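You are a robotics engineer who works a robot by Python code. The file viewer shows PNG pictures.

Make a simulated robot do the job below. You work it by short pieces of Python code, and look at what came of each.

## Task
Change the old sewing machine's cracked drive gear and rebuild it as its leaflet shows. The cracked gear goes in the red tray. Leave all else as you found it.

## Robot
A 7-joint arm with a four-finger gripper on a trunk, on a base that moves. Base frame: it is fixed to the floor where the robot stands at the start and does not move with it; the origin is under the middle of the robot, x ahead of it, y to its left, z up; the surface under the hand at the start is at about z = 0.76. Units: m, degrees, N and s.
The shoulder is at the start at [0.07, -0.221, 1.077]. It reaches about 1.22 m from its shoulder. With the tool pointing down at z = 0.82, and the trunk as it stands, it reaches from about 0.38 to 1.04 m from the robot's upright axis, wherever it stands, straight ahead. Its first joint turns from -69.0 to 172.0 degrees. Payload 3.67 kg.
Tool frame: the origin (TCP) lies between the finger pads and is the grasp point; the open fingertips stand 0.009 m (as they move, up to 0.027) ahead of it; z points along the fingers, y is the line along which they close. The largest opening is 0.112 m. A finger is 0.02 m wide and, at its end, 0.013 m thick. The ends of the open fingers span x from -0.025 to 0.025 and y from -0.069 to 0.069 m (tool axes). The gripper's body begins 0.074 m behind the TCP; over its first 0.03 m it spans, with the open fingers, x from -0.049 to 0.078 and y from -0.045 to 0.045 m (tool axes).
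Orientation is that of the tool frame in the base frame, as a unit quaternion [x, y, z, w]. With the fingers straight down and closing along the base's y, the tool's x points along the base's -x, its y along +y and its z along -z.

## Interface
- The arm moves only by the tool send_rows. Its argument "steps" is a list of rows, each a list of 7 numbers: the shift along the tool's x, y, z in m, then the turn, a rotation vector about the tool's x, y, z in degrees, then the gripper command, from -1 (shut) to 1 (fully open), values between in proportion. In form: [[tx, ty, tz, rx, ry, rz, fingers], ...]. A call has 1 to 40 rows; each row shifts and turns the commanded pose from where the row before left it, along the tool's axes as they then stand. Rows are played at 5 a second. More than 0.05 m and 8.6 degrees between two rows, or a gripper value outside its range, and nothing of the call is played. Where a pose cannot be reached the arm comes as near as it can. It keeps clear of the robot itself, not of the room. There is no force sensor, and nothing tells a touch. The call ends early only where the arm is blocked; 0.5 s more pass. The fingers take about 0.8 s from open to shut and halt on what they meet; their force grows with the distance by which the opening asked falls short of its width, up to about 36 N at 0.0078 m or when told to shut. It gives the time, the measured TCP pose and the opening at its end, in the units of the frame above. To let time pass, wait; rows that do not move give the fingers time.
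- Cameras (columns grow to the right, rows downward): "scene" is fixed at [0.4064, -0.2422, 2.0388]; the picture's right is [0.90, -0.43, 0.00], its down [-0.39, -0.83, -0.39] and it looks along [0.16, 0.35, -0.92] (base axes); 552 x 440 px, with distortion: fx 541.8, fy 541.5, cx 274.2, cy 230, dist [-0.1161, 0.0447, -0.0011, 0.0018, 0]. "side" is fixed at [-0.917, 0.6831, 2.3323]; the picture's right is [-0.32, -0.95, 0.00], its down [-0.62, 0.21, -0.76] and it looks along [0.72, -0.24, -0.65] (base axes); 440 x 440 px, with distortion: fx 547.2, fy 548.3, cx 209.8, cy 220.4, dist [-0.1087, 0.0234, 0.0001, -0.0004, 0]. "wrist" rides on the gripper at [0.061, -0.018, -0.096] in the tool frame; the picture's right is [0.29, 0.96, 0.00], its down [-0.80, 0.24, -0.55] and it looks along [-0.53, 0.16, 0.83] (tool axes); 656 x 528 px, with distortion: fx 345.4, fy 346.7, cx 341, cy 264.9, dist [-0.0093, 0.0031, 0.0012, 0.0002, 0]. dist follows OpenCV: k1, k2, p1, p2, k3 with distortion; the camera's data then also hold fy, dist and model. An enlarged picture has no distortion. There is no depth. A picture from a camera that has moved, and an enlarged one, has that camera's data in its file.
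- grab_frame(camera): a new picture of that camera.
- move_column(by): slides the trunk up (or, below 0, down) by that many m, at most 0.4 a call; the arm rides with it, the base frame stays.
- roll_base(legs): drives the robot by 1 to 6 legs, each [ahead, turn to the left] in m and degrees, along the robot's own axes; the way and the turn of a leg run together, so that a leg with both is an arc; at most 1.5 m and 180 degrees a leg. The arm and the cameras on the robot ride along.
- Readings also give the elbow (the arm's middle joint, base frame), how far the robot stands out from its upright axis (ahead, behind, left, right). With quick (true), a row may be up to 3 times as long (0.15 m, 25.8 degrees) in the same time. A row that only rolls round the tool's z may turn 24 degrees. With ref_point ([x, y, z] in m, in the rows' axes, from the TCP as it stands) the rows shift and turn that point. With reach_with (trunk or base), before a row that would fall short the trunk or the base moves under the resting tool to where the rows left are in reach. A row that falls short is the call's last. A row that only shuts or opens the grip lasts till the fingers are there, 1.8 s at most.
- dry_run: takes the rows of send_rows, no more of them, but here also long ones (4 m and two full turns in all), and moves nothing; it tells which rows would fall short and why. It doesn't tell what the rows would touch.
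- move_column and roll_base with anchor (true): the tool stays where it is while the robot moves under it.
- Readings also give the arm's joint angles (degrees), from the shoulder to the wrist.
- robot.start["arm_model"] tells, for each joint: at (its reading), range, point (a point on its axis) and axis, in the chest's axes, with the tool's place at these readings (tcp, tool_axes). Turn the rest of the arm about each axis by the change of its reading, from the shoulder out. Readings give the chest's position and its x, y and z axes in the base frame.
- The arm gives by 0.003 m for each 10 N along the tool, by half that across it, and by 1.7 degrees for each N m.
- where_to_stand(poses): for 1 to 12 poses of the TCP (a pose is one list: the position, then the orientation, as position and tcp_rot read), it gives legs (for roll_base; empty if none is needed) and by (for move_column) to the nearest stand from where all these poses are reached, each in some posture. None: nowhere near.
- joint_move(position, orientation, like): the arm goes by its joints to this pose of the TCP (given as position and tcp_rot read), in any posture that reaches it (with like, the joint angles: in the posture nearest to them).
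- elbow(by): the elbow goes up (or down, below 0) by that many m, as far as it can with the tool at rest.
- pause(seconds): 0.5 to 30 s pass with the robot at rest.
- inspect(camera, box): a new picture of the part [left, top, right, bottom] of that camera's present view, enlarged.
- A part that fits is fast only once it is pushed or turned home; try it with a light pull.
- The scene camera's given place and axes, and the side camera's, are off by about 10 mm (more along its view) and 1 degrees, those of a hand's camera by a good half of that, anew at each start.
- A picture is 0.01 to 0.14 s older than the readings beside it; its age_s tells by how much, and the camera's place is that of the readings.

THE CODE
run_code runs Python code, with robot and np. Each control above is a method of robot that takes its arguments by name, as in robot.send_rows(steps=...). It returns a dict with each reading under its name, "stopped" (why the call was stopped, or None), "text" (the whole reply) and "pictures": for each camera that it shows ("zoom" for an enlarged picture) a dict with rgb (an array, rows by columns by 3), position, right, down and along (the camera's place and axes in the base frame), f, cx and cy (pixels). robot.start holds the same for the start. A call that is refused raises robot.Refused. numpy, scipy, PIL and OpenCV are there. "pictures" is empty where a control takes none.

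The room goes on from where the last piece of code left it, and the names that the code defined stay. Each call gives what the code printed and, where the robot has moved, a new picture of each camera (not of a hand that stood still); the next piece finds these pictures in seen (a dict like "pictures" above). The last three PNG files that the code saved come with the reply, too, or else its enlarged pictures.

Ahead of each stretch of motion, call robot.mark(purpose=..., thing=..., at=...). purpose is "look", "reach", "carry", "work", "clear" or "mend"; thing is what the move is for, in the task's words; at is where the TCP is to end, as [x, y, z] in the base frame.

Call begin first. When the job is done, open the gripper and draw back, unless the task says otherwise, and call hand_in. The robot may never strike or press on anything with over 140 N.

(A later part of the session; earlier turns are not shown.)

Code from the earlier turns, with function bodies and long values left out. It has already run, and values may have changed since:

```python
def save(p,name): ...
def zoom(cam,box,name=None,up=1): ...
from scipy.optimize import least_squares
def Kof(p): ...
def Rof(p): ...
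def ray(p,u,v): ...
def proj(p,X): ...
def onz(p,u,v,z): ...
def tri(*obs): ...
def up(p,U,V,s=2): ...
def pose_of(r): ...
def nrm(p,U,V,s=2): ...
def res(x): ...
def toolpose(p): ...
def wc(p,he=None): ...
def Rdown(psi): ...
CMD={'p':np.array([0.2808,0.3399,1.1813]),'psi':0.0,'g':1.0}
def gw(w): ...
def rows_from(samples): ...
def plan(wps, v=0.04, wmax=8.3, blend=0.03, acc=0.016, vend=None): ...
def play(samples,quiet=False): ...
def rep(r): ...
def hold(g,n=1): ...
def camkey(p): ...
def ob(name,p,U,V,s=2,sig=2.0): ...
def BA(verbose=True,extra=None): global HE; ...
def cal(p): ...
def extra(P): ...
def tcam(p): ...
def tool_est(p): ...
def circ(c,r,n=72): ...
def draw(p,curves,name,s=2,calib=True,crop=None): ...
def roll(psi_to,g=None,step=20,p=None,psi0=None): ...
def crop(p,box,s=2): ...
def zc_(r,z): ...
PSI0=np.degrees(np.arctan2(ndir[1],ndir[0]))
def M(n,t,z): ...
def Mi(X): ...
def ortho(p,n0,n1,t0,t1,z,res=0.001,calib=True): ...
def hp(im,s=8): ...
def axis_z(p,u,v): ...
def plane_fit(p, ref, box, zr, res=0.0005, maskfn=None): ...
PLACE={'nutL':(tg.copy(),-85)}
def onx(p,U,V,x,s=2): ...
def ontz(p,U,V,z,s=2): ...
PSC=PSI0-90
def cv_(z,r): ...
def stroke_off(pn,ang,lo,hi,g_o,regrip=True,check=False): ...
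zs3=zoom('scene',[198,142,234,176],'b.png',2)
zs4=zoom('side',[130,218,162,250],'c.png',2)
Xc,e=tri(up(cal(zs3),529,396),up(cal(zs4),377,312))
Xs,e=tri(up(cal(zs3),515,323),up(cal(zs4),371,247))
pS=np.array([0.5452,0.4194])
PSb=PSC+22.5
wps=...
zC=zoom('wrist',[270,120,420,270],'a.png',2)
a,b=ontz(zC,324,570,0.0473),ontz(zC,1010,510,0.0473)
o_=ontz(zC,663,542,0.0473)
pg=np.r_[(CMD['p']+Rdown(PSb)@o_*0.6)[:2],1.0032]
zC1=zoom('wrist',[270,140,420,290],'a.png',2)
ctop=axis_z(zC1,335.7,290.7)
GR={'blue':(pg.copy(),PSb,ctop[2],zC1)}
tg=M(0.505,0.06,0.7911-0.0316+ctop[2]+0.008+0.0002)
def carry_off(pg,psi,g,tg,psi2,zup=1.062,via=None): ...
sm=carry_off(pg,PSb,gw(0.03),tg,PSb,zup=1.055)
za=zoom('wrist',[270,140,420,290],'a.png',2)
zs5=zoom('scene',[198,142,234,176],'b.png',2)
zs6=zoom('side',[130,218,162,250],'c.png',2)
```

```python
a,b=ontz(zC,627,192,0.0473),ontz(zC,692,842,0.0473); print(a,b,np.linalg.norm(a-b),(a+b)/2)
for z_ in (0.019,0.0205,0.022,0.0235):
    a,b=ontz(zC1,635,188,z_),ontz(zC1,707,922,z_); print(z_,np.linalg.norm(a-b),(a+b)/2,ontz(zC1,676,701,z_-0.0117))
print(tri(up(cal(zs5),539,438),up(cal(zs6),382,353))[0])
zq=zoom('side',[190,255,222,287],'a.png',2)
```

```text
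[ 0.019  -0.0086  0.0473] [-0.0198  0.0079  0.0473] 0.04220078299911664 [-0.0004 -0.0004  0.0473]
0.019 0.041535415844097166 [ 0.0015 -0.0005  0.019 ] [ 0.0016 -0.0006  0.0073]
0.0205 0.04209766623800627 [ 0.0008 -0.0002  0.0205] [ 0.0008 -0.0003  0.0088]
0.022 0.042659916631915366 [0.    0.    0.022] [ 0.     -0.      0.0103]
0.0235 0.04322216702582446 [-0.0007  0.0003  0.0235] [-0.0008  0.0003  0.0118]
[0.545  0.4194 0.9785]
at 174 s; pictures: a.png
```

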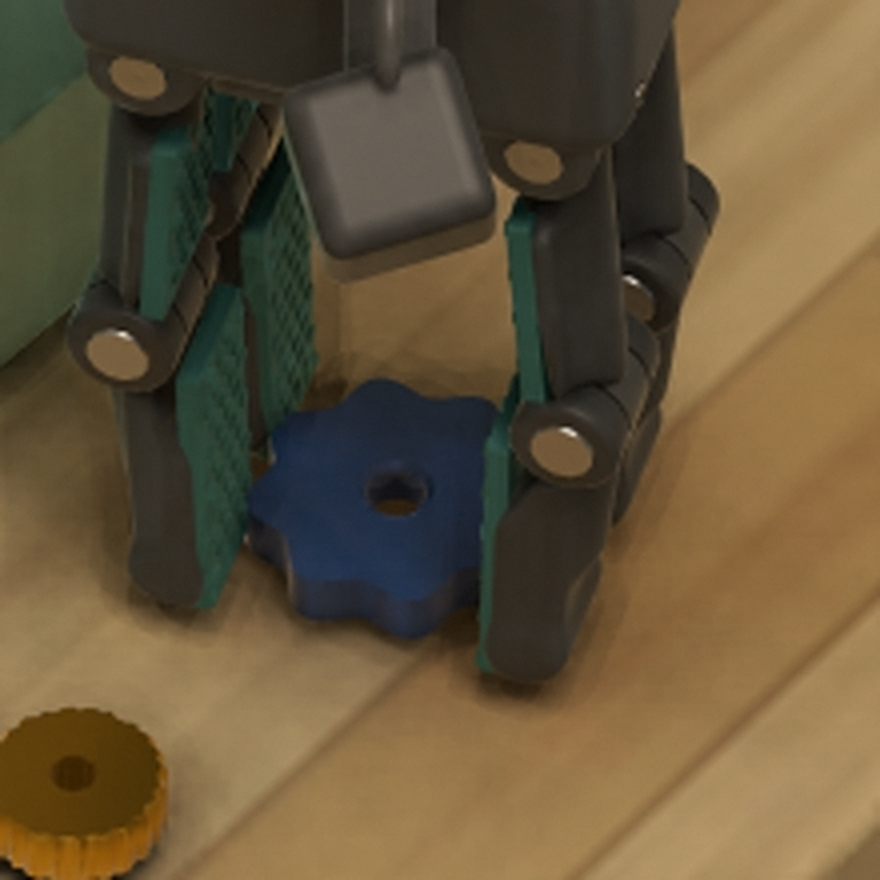

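```python
GR['blue']=(pg.copy(),PSb,0.0205,zC1)
tg=tg-[0,0,0.0026]
r=play([np.r_[tg,PSb,gw(0.03)]],quiet=True)
zpb=zoom('wrist',[270,140,420,290],'a.png',2)
robot.mark(purpose='clear',thing='blue cam',at=[float(a) for a in tg+[0,0,0.03]])
r=play([np.r_[tg,PSb,gw(0.052)]])
zpb2=zoom('wrist',[270,140,420,290],'b.png',2)
PLACE['blue']=(tg.copy(),PSb)
PSy=PSI0-72
robot.mark(purpose='reach',thing='yellow cam',at=[0.5452,0.4194,0.996])
wps=[(*(tg+[0,0,0.06]),PSb,gw(0.054)),(*M(0.55,-0.02,1.07),PSy,gw(0.054)),(*pS,1.07,PSy,gw(0.054)),(*pS,1.015,PSy,gw(0.054))]
r=play(plan(wps,blend=[0.03,0.07,0.02],vend=0.01))
zY=zoom('wrist',[270,130,420,280],'c.png',2); print(toolpose(zY)[0])
```

```text
t 175.2 pos [0.4599 0.2162 0.7901] err mm [-0.1 -0.7  2.1] psi -35.5 roterr [-0.07  0.14 -0.41] w 0.0516 q [92.2, 6.0, 80.2, 116.5, 87.9, 80.4, -33.7]
t 178.6 pos [0.5458 0.4205 1.017 ] err mm [0.6 1.1 2. ] psi -40.0 roterr [ 0.    0.   -0.62] w 0.0537 q [104.8, -14.1, 93.9, 79.7, 104.1, 92.7, -44.9]
[0.5451 0.4199 1.0169]
at 179 s; pictures: scene, wrist, side, a.png, b.png, c.png
```

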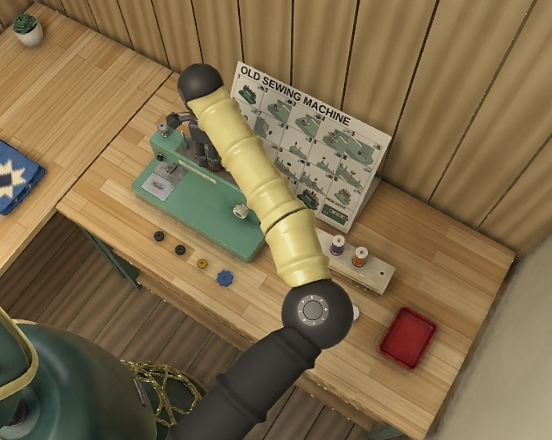

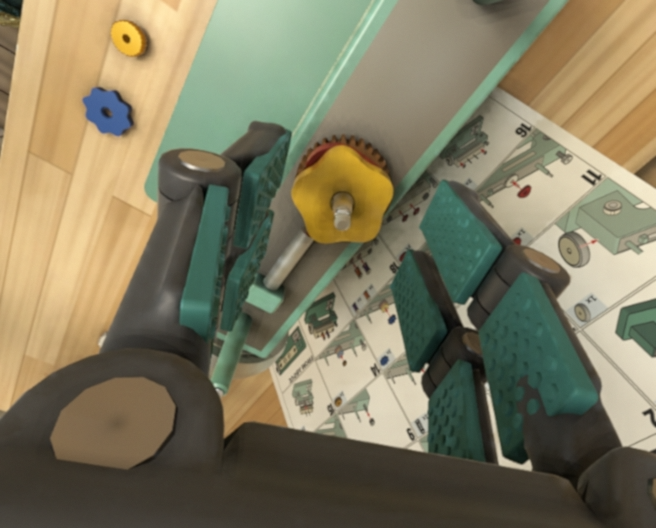

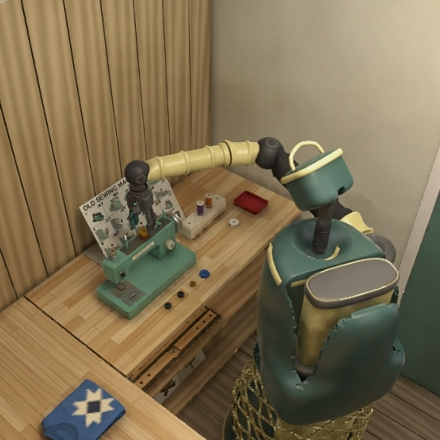

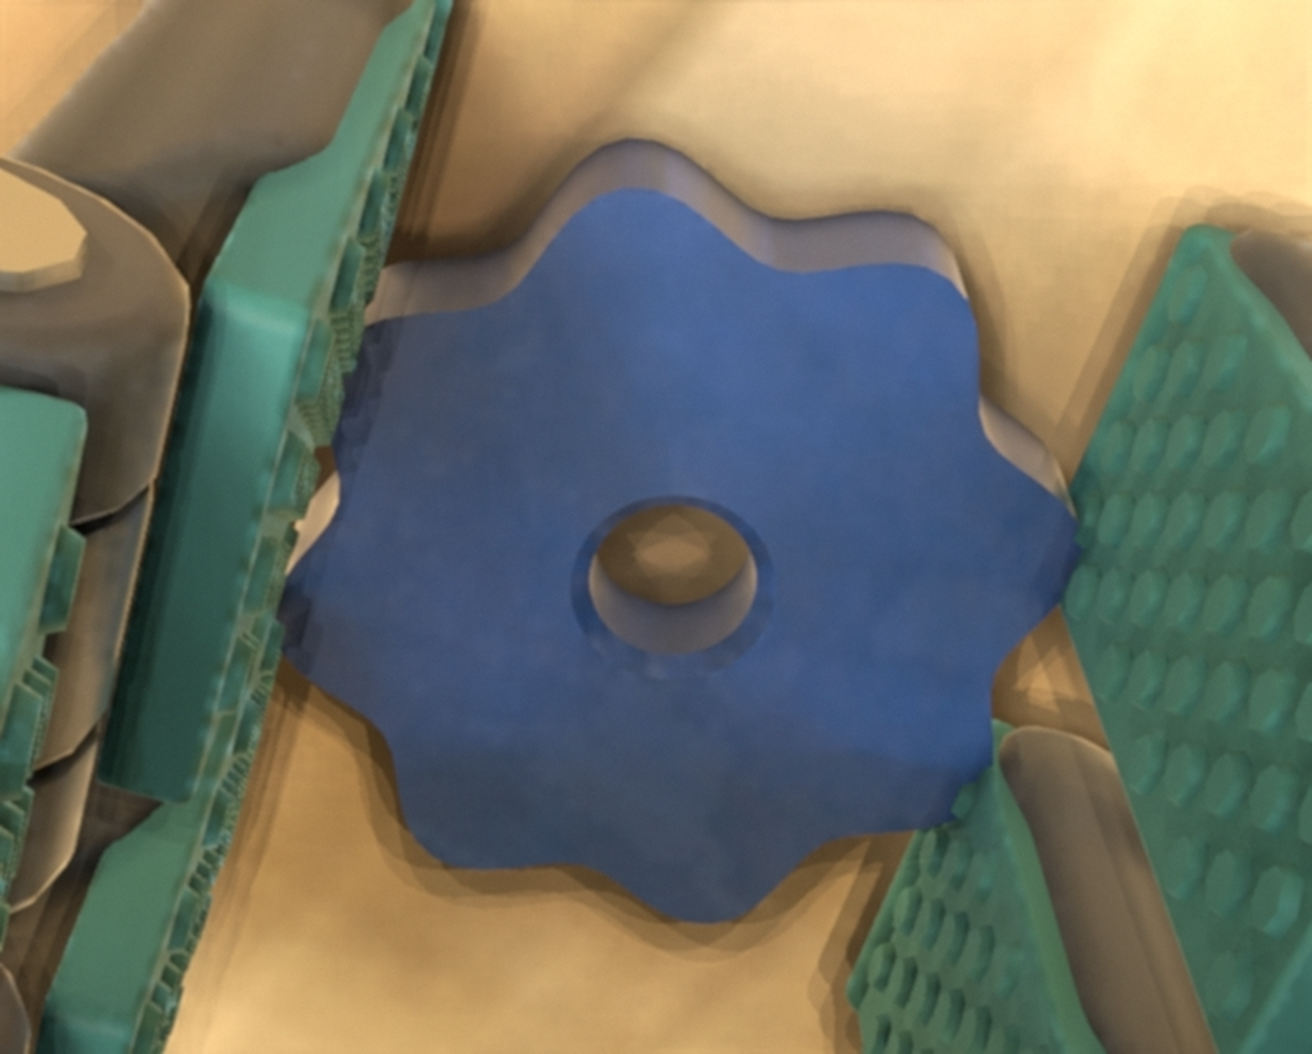

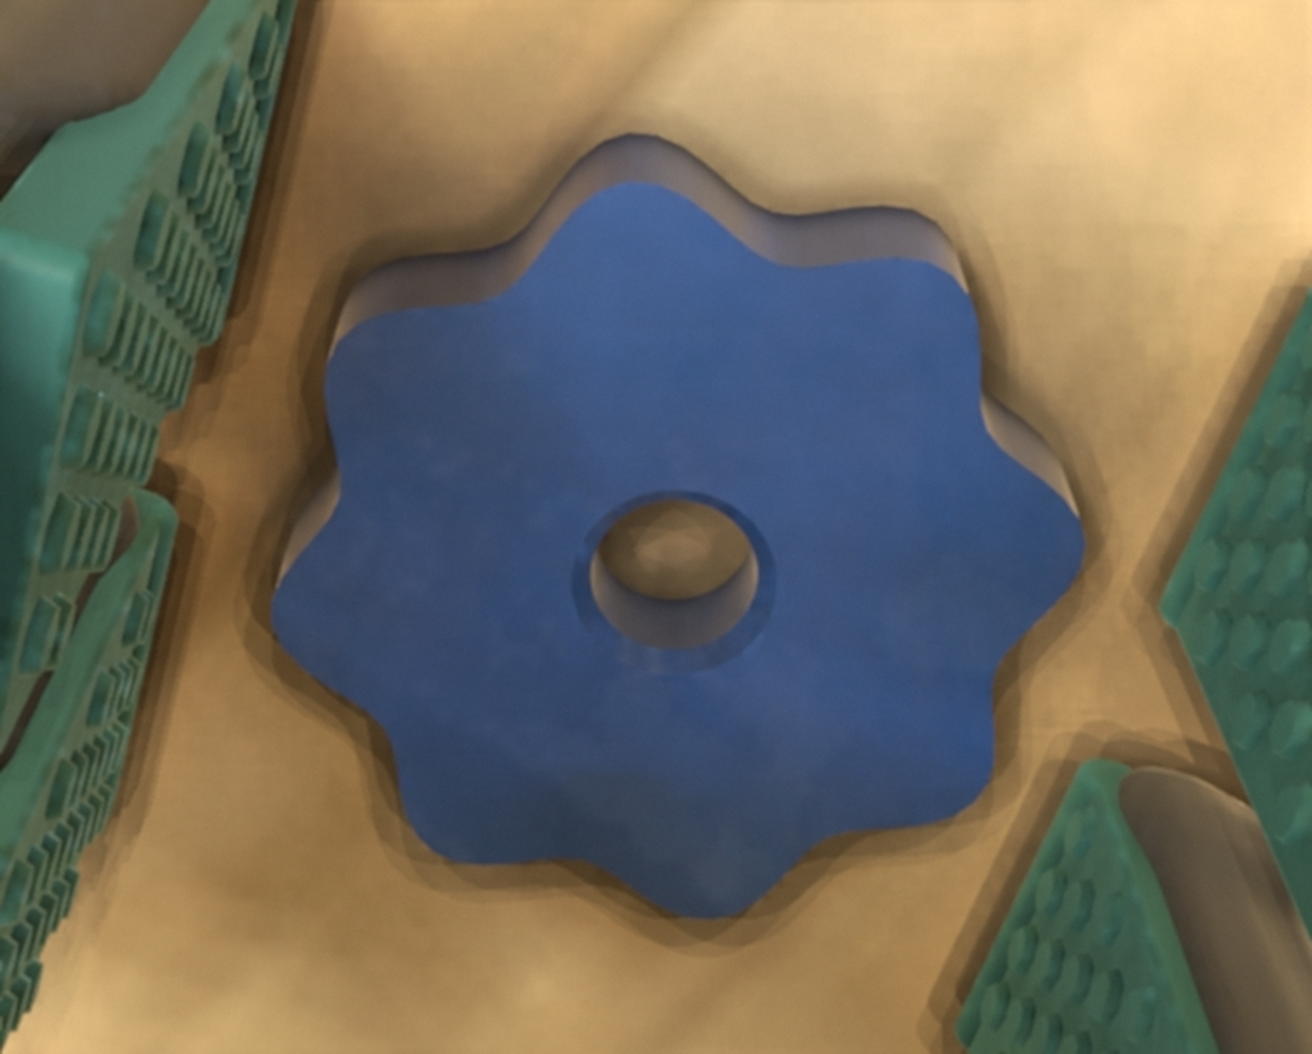

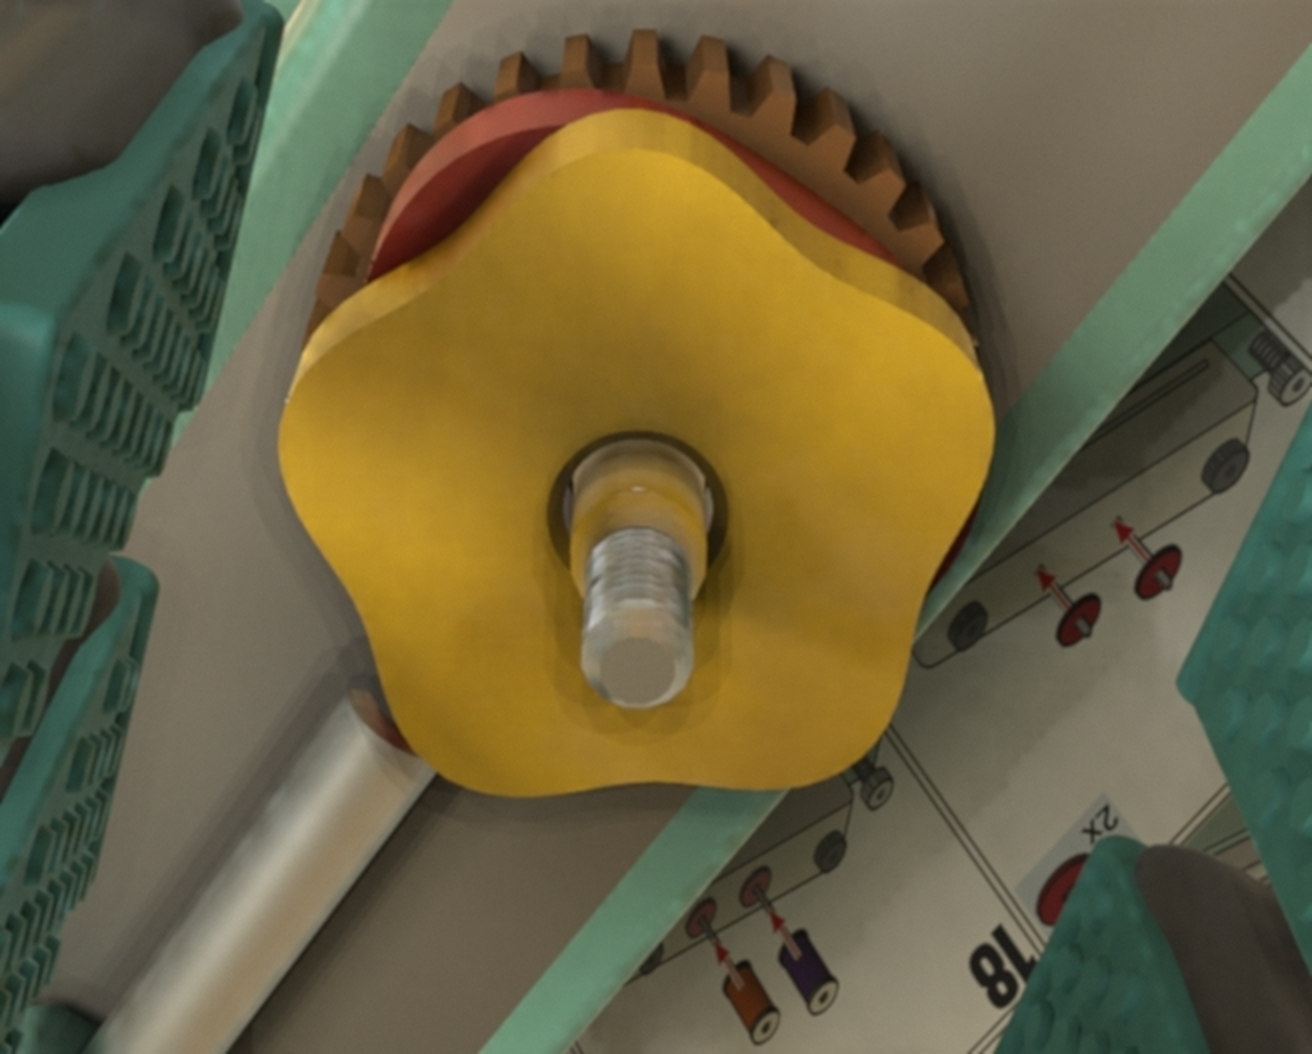

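```python
o_=ontz(zY,638,515,0.0392); print(o_,ontz(zY,637,672,0.0392-0.0189))
for a in [(280,440),(637,149),(995,430),(865,762),(455,780)]:
    v=ontz(zY,*a,0.0392)-o_; print(round(np.hypot(v[0],v[1]),4),round(np.degrees(np.arctan2(v[1],v[0])),1))
pg=np.r_[(CMD['p']+Rdown(PSy)@(o_-[0,0.0006,0]))[:2],0.9960]; print(pg)
sm=list(plan([(*pg,PSy,gw(0.05))],v=0.010,acc=0.007))+[np.r_[pg,PSy,gw(0.028)]]
r=play(sm)
zY1=zoom('wrist',[270,140,420,290],'a.png',2)
zY2=zoom('side',[130,215,170,255],'b.png',2)
```

```text
[-0.0001 -0.002   0.0392] [-0.0004 -0.0019  0.0203]
0.0209 -94.7
0.021 -17.5
0.0209 58.2
0.0216 122.2
0.0211 -164.7
[0.5436 0.4174 0.996 ]
t 179.9 pos [0.5451 0.4181 0.9992] err mm [1.5 0.7 3.2] psi -40.0 roterr [ 0.22 -0.08 -0.51] w 0.0389 q [103.8, -13.6, 92.8, 81.1, 103.2, 91.4, -44.3]
at 180 s; pictures: scene, wrist, side, a.png, b.png
```

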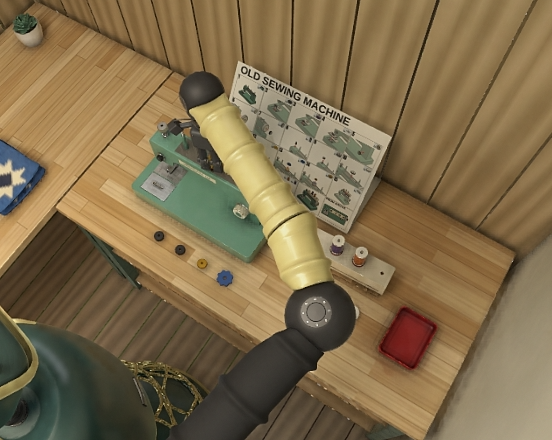

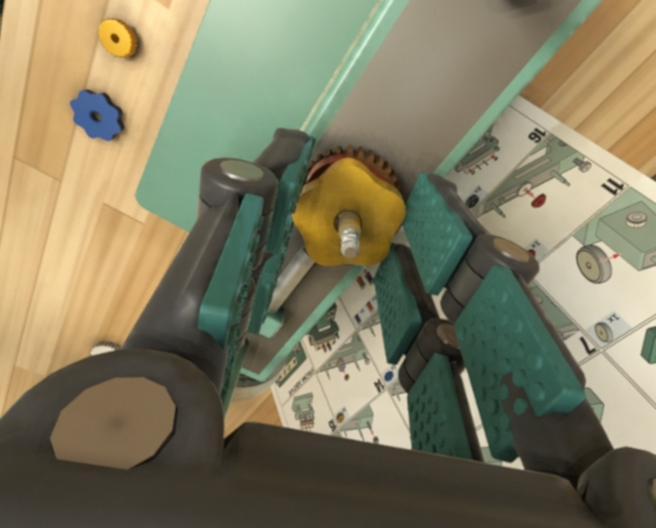

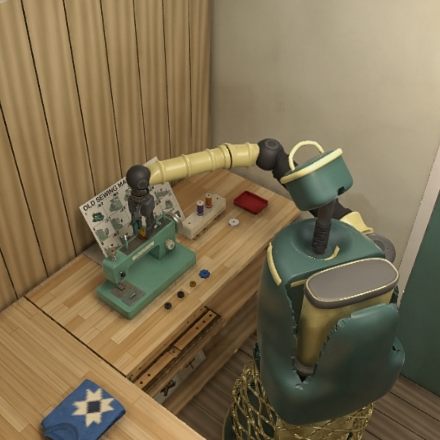

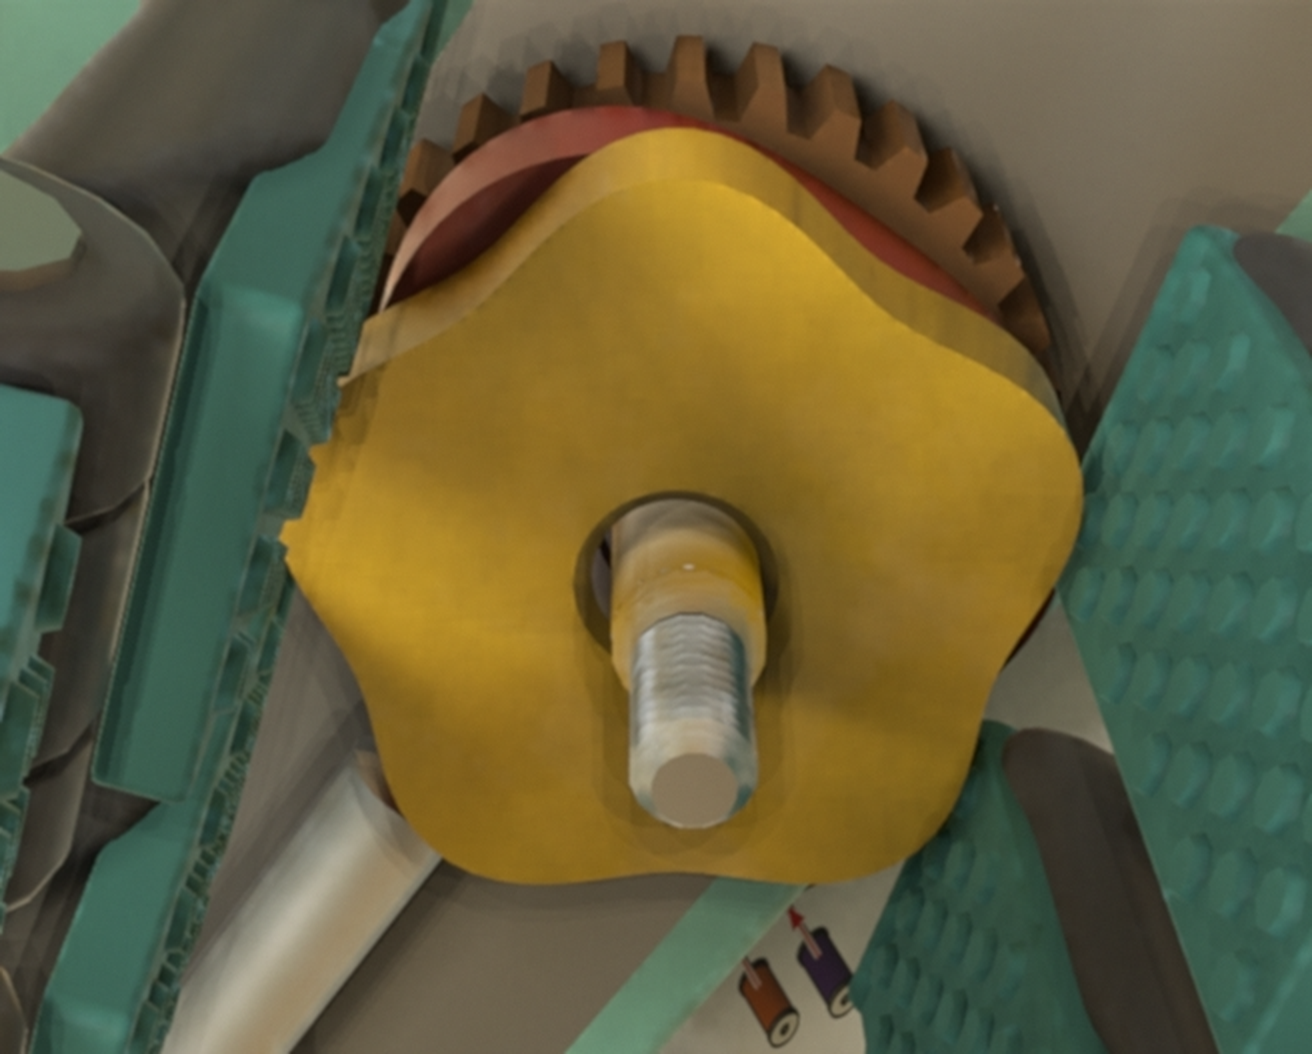

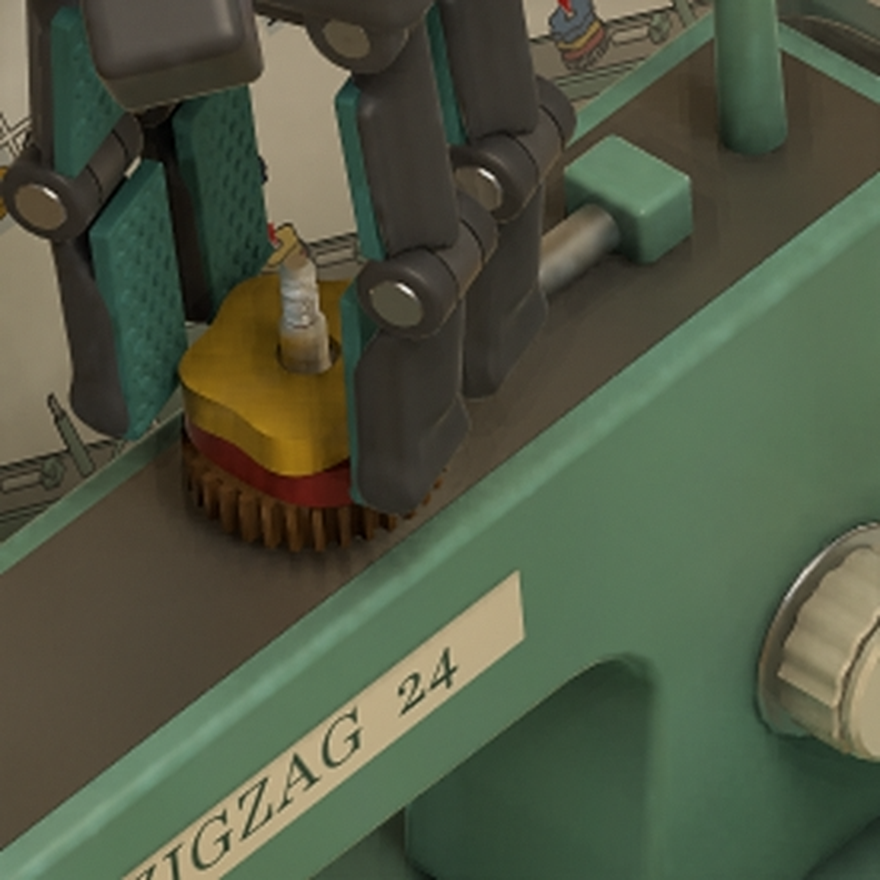

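```python
print(ontz(zY1,676,582,0.0208),ontz(zY1,694,790,0.0208-0.0189))
pg=pg+Rdown(PSy)@np.array([0,0.0009,0])
GR['yellow']=(pg.copy(),PSy,0.0208,zY1)
tg=M(0.505,0.13,0.7880)
robot.mark(purpose='carry',thing='yellow cam',at=[float(a) for a in tg])
sm=[np.r_[pg+[0,0,0.002],PSy,gw(0.028)]]
c_=CMD['p'].copy(); CMD['p']=sm[0][:3].copy(); sm+=carry_off(pg,PSy,gw(0.028),tg,PSy,zup=1.055); CMD['p']=c_
r=play(sm)
zpy=zoom('wrist',[270,140,420,290],'a.png',2); print(toolpose(zpy)[0])
zs7=zoom('scene',[198,142,234,176],'b.png',2); zs8=zoom('side',[130,218,162,250],'c.png',2)
```

```text
[ 0.001  -0.0002  0.0208] [0.0004 0.0006 0.0019]
t 184.0 pos [0.4951 0.1565 0.7885] err mm [-2.  -1.   0.5] psi -40.0 roterr [ 0.    0.   -0.51] w 0.0389 q [90.9, 13.8, 80.6, 118.7, 86.3, 81.5, -34.5]
[0.4945 0.1569 0.79  ]
at 184 s; pictures: scene, wrist, side, a.png, b.png, c.png
```

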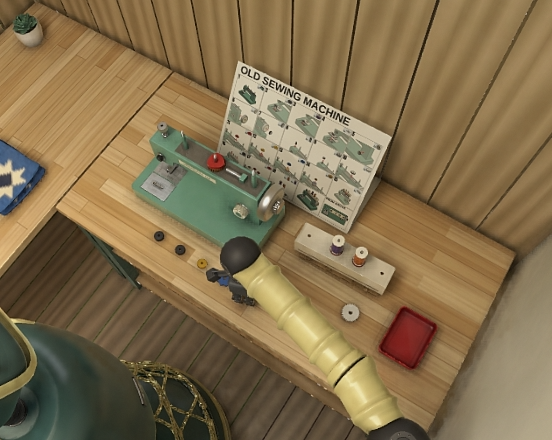

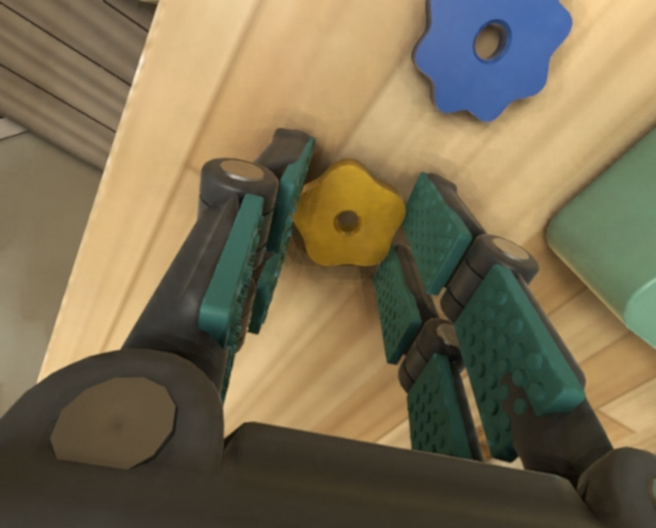

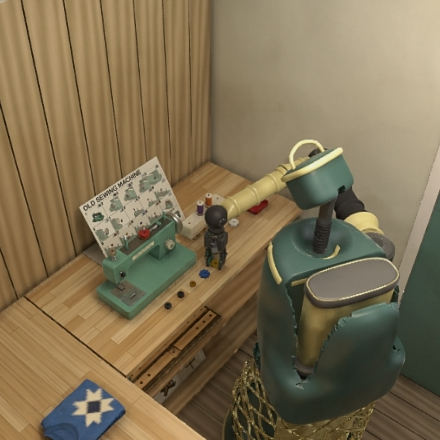

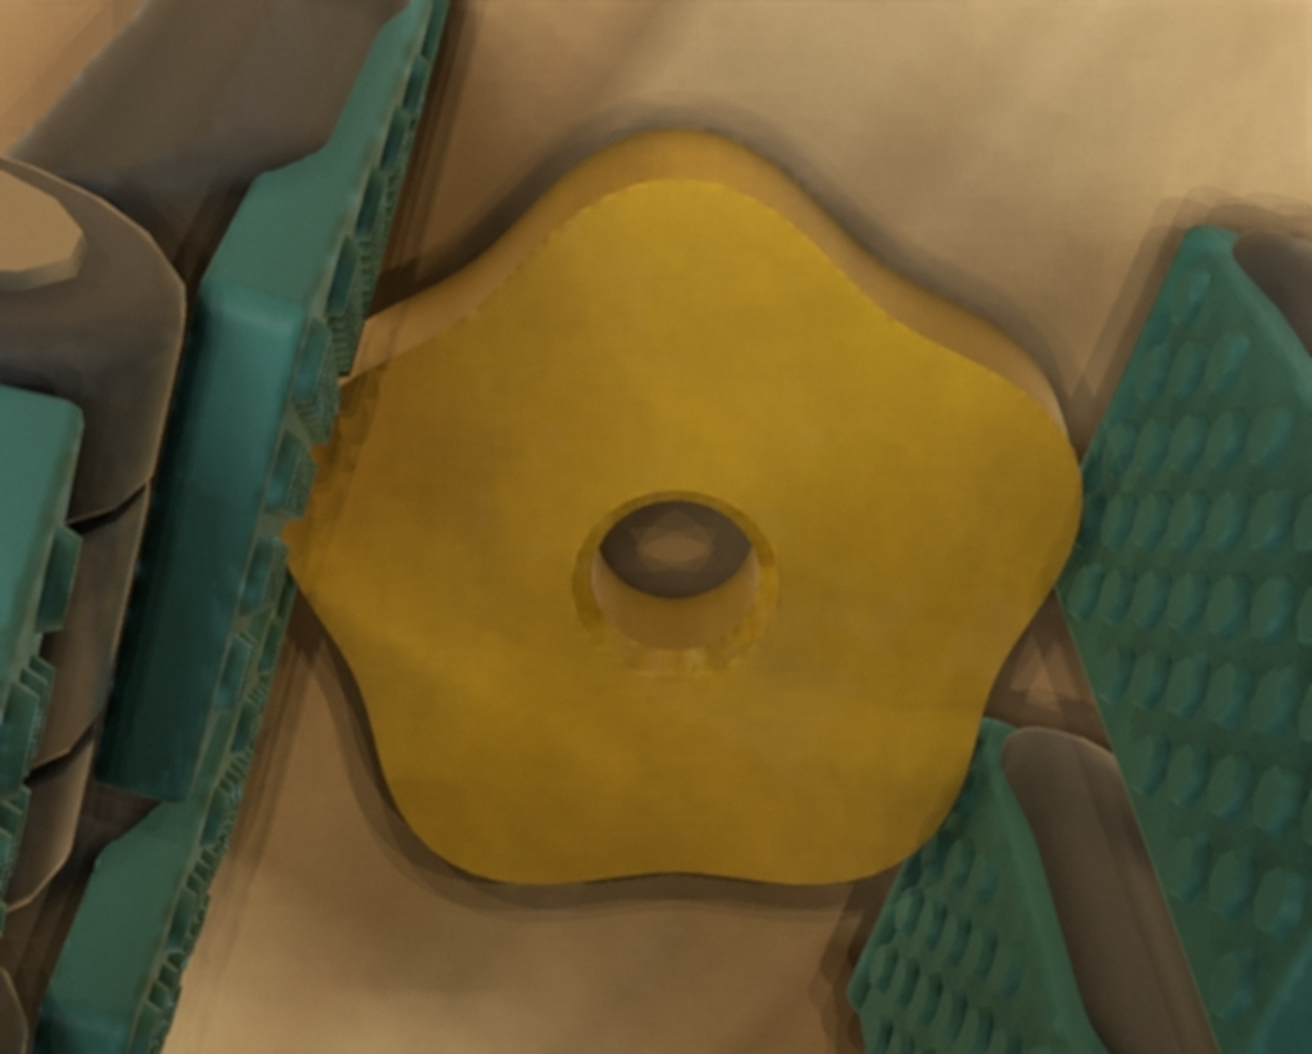

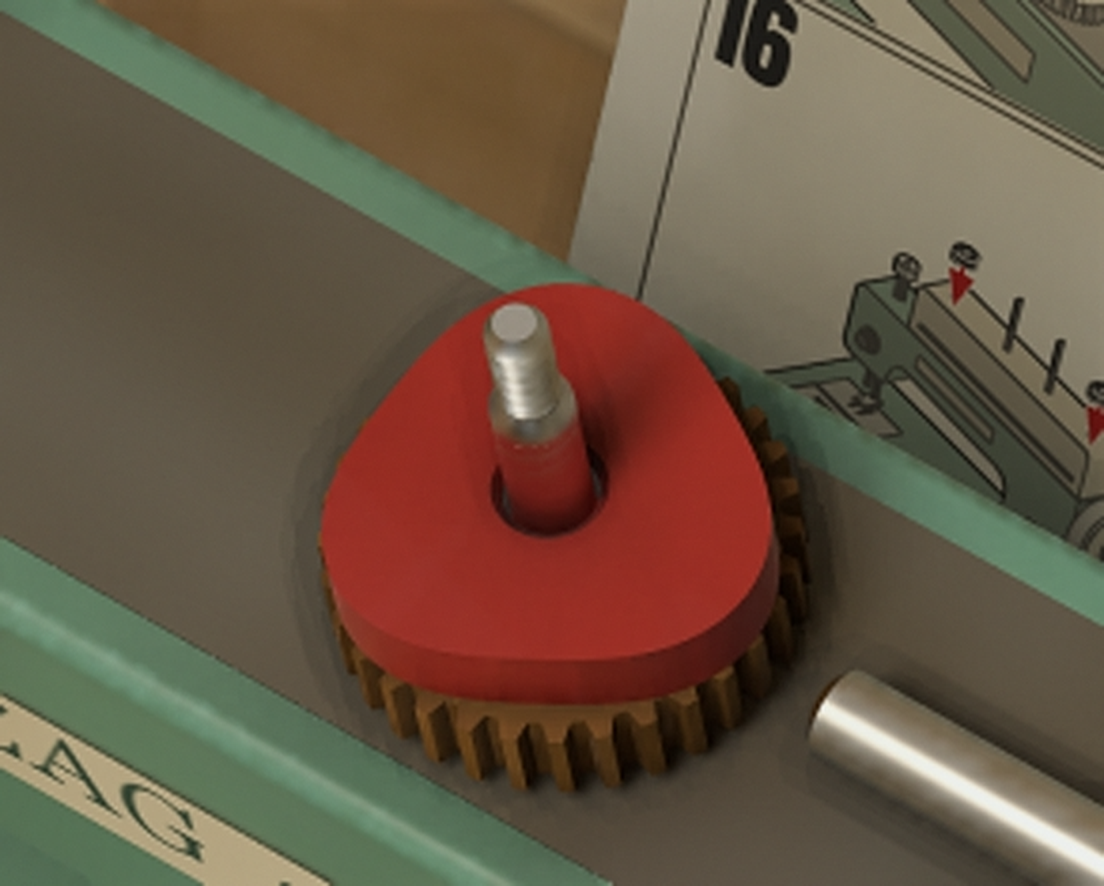

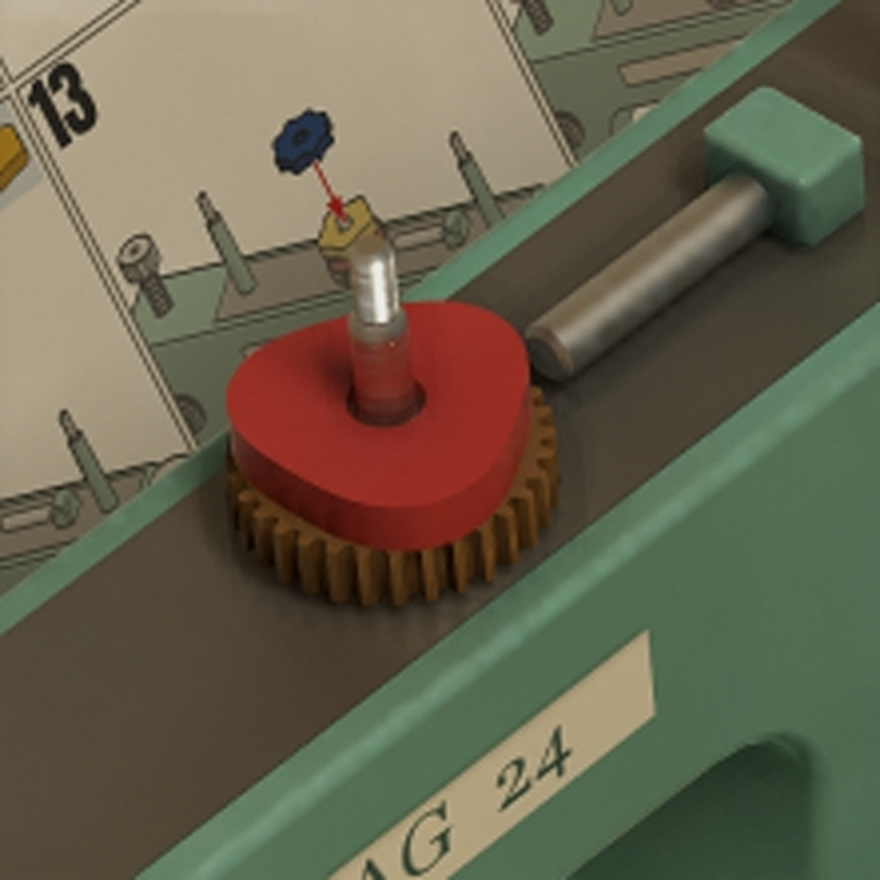

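```python
print('blue dia scene',np.linalg.norm(onz(*up(cal(zs3),294,440),0.9857)-onz(*up(cal(zs3),766,356),0.9857)))
print('red top',tri(up(cal(zs7),549,484),up(cal(zs8),387,399))[0])
tg=tg-[0,0,0.0007]
robot.mark(purpose='clear',thing='yellow cam',at=[float(a) for a in tg+[0,0,0.03]])
r=play([np.r_[tg,PSy,gw(0.028)],np.r_[tg,PSy,gw(0.052)]])
zpy2=zoom('wrist',[270,140,420,290],'b.png',2)
PLACE['yellow']=(tg.copy(),PSy)
PSr=PSI0-60
pS2=np.array([0.5446,0.4185])
robot.mark(purpose='reach',thing='red cam',at=[0.5446,0.4185,0.988])
wps=[(*(tg+[0,0,0.06]),PSy,gw(0.054)),(*M(0.55,0.0,1.07),PSr,gw(0.054)),(*pS2,1.07,PSr,gw(0.054)),(*pS2,1.005,PSr,gw(0.054))]
r=play(plan(wps,blend=[0.03,0.07,0.02],vend=0.01))
zRd=zoom('wrist',[270,130,420,280],'c.png',2); print(toolpose(zRd)[0])
```

```text
blue dia scene 0.042504392232588936
red top [0.545  0.4195 0.9703]
t 184.6 pos [0.4952 0.1565 0.7883] err mm [-1.9 -1.   1. ] psi -40.0 roterr [ 0.19  0.18 -0.36] w 0.0518 q [90.9, 13.8, 80.6, 118.7, 86.3, 81.5, -34.5]
t 188.3 pos [0.5444 0.4159 1.006 ] err mm [-0.2 -2.6  1. ] psi -28.0 roterr [ 0.    0.   -0.37] w 0.0537 q [103.0, -13.6, 93.8, 81.2, 102.3, 92.5, -56.3]
[0.5436 0.415  1.0062]
at 188 s; pictures: scene, wrist, side, b.png, c.png
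```

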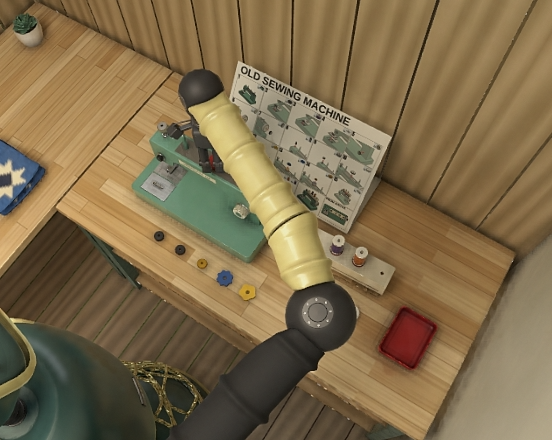

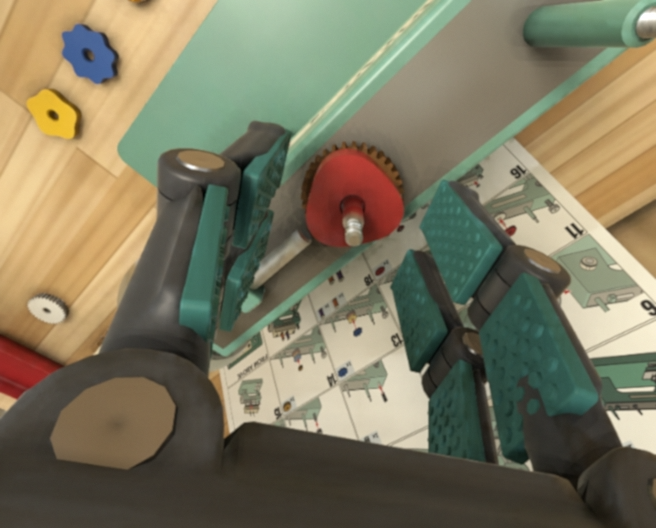

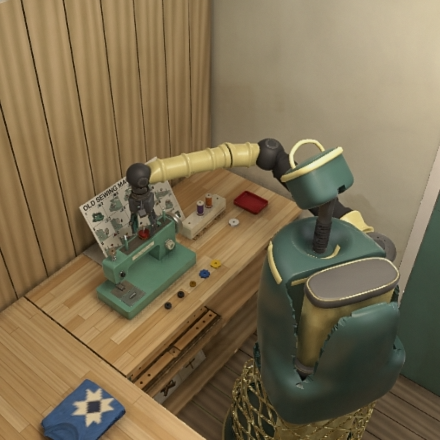

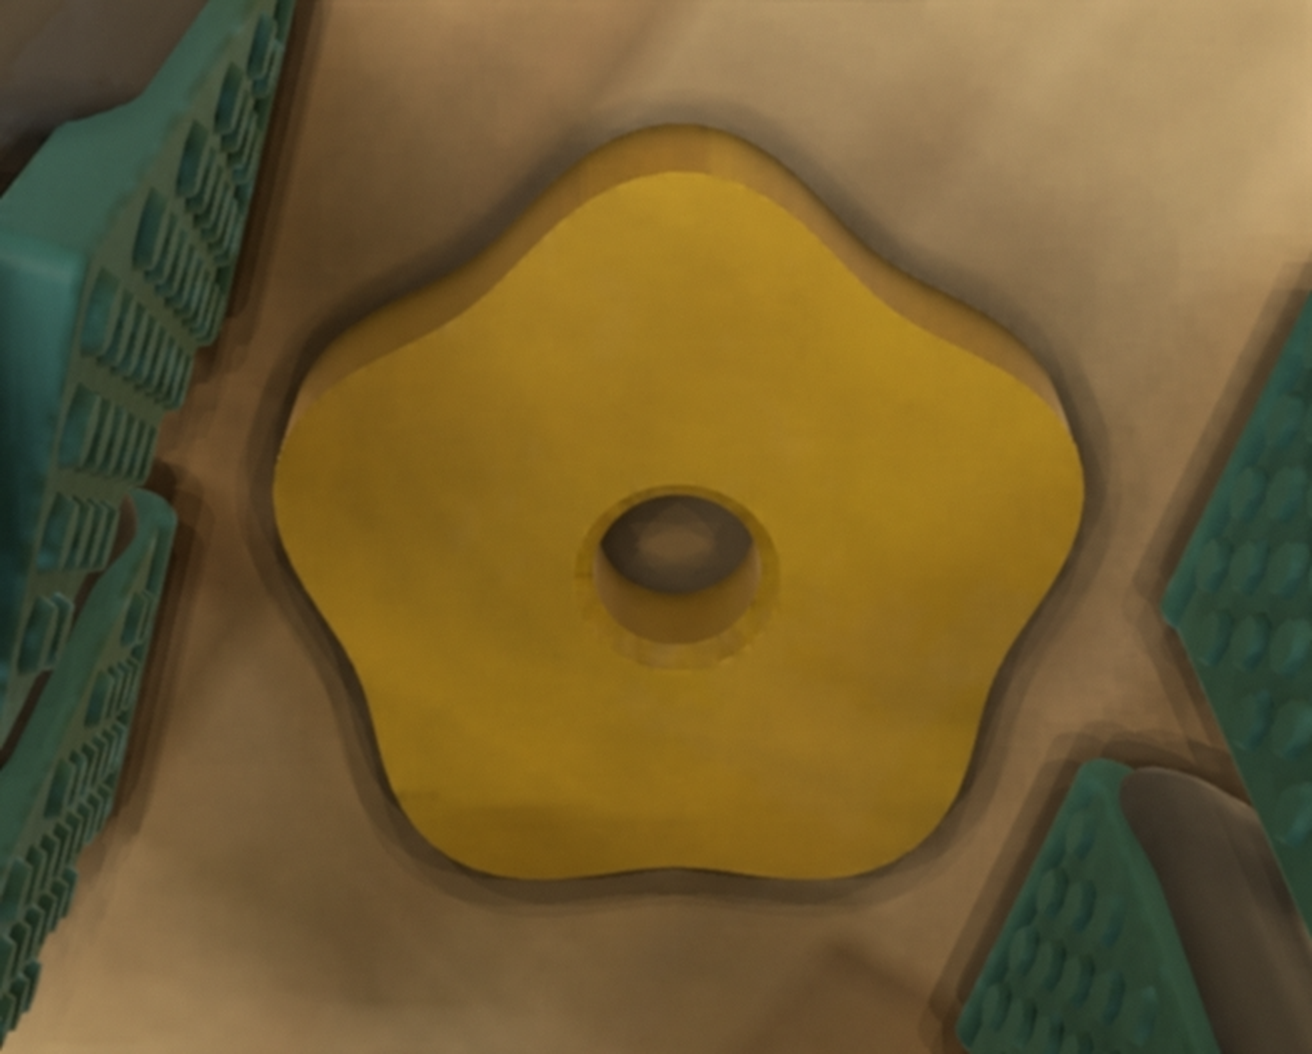

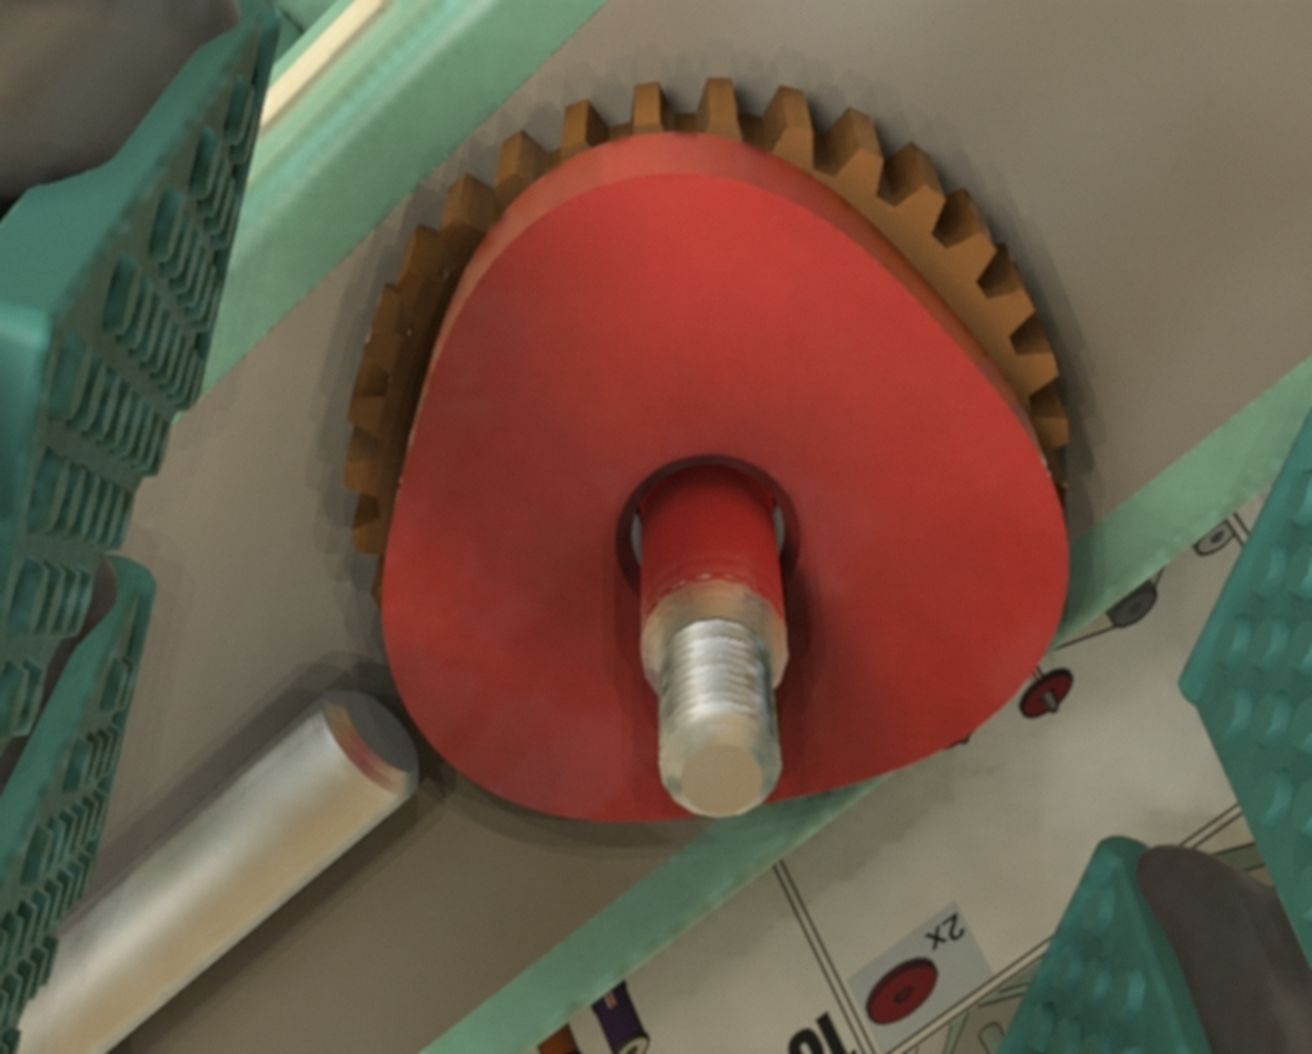

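```python
def vert_fit(p,top,low,sep,z0):
    f=lambda z: (ontz(p,*low,z[0])-ontz(p,*top,z[0]-sep))[:2]*1000
    s_=least_squares(f,[z0],x_scale=0.001); return ontz(p,*low,s_.x[0]),s_.fun
print(vert_fit(zRd,(722,779),(708,537),0.0271,0.037), vert_fit(zY,(637,672),(638,515),0.0189,0.037), vert_fit(zY1,(694,790),(688,582),0.0189,0.02))
o_=ontz(zRd,708,537,0.0368); print(o_,ontz(zRd,722,779,0.0368-0.0271))
pg=np.r_[(CMD['p']+Rdown(PSr)@o_)[:2],1.005-0.0368+0.0205]; print(pg)
sm=list(plan([(*pg,PSr,gw(0.05))],v=0.010,acc=0.007))+[np.r_[pg,PSr,gw(0.028)]]
r=play(sm)
zRd1=zoom('wrist',[270,140,420,290],'a.png',2)
zRd2=zoom('side',[130,215,170,255],'b.png',2)
```

```text
(array([0.0019, 0.0015, 0.0343]), array([-0.0243, -0.0622])) (array([ 0.0019, -0.0026,  0.0346]), array([0.003, 0.01 ])) (array([ 0.0049, -0.001 ,  0.0132]), array([0.0113, 0.0318]))
[0.0008 0.0019 0.0368] [0.0006 0.0021 0.0097]
[0.5448 0.4206 0.9887]
t 189.7 pos [0.5449 0.4193 0.9894] err mm [ 0.1 -1.3  0.7] psi -28.0 roterr [ 0.03  0.11 -0.37] w 0.0395 q [102.2, -13.9, 92.9, 81.1, 101.7, 91.7, -56.2]
at 190 s; pictures: scene, wrist, side, a.png, b.png
```

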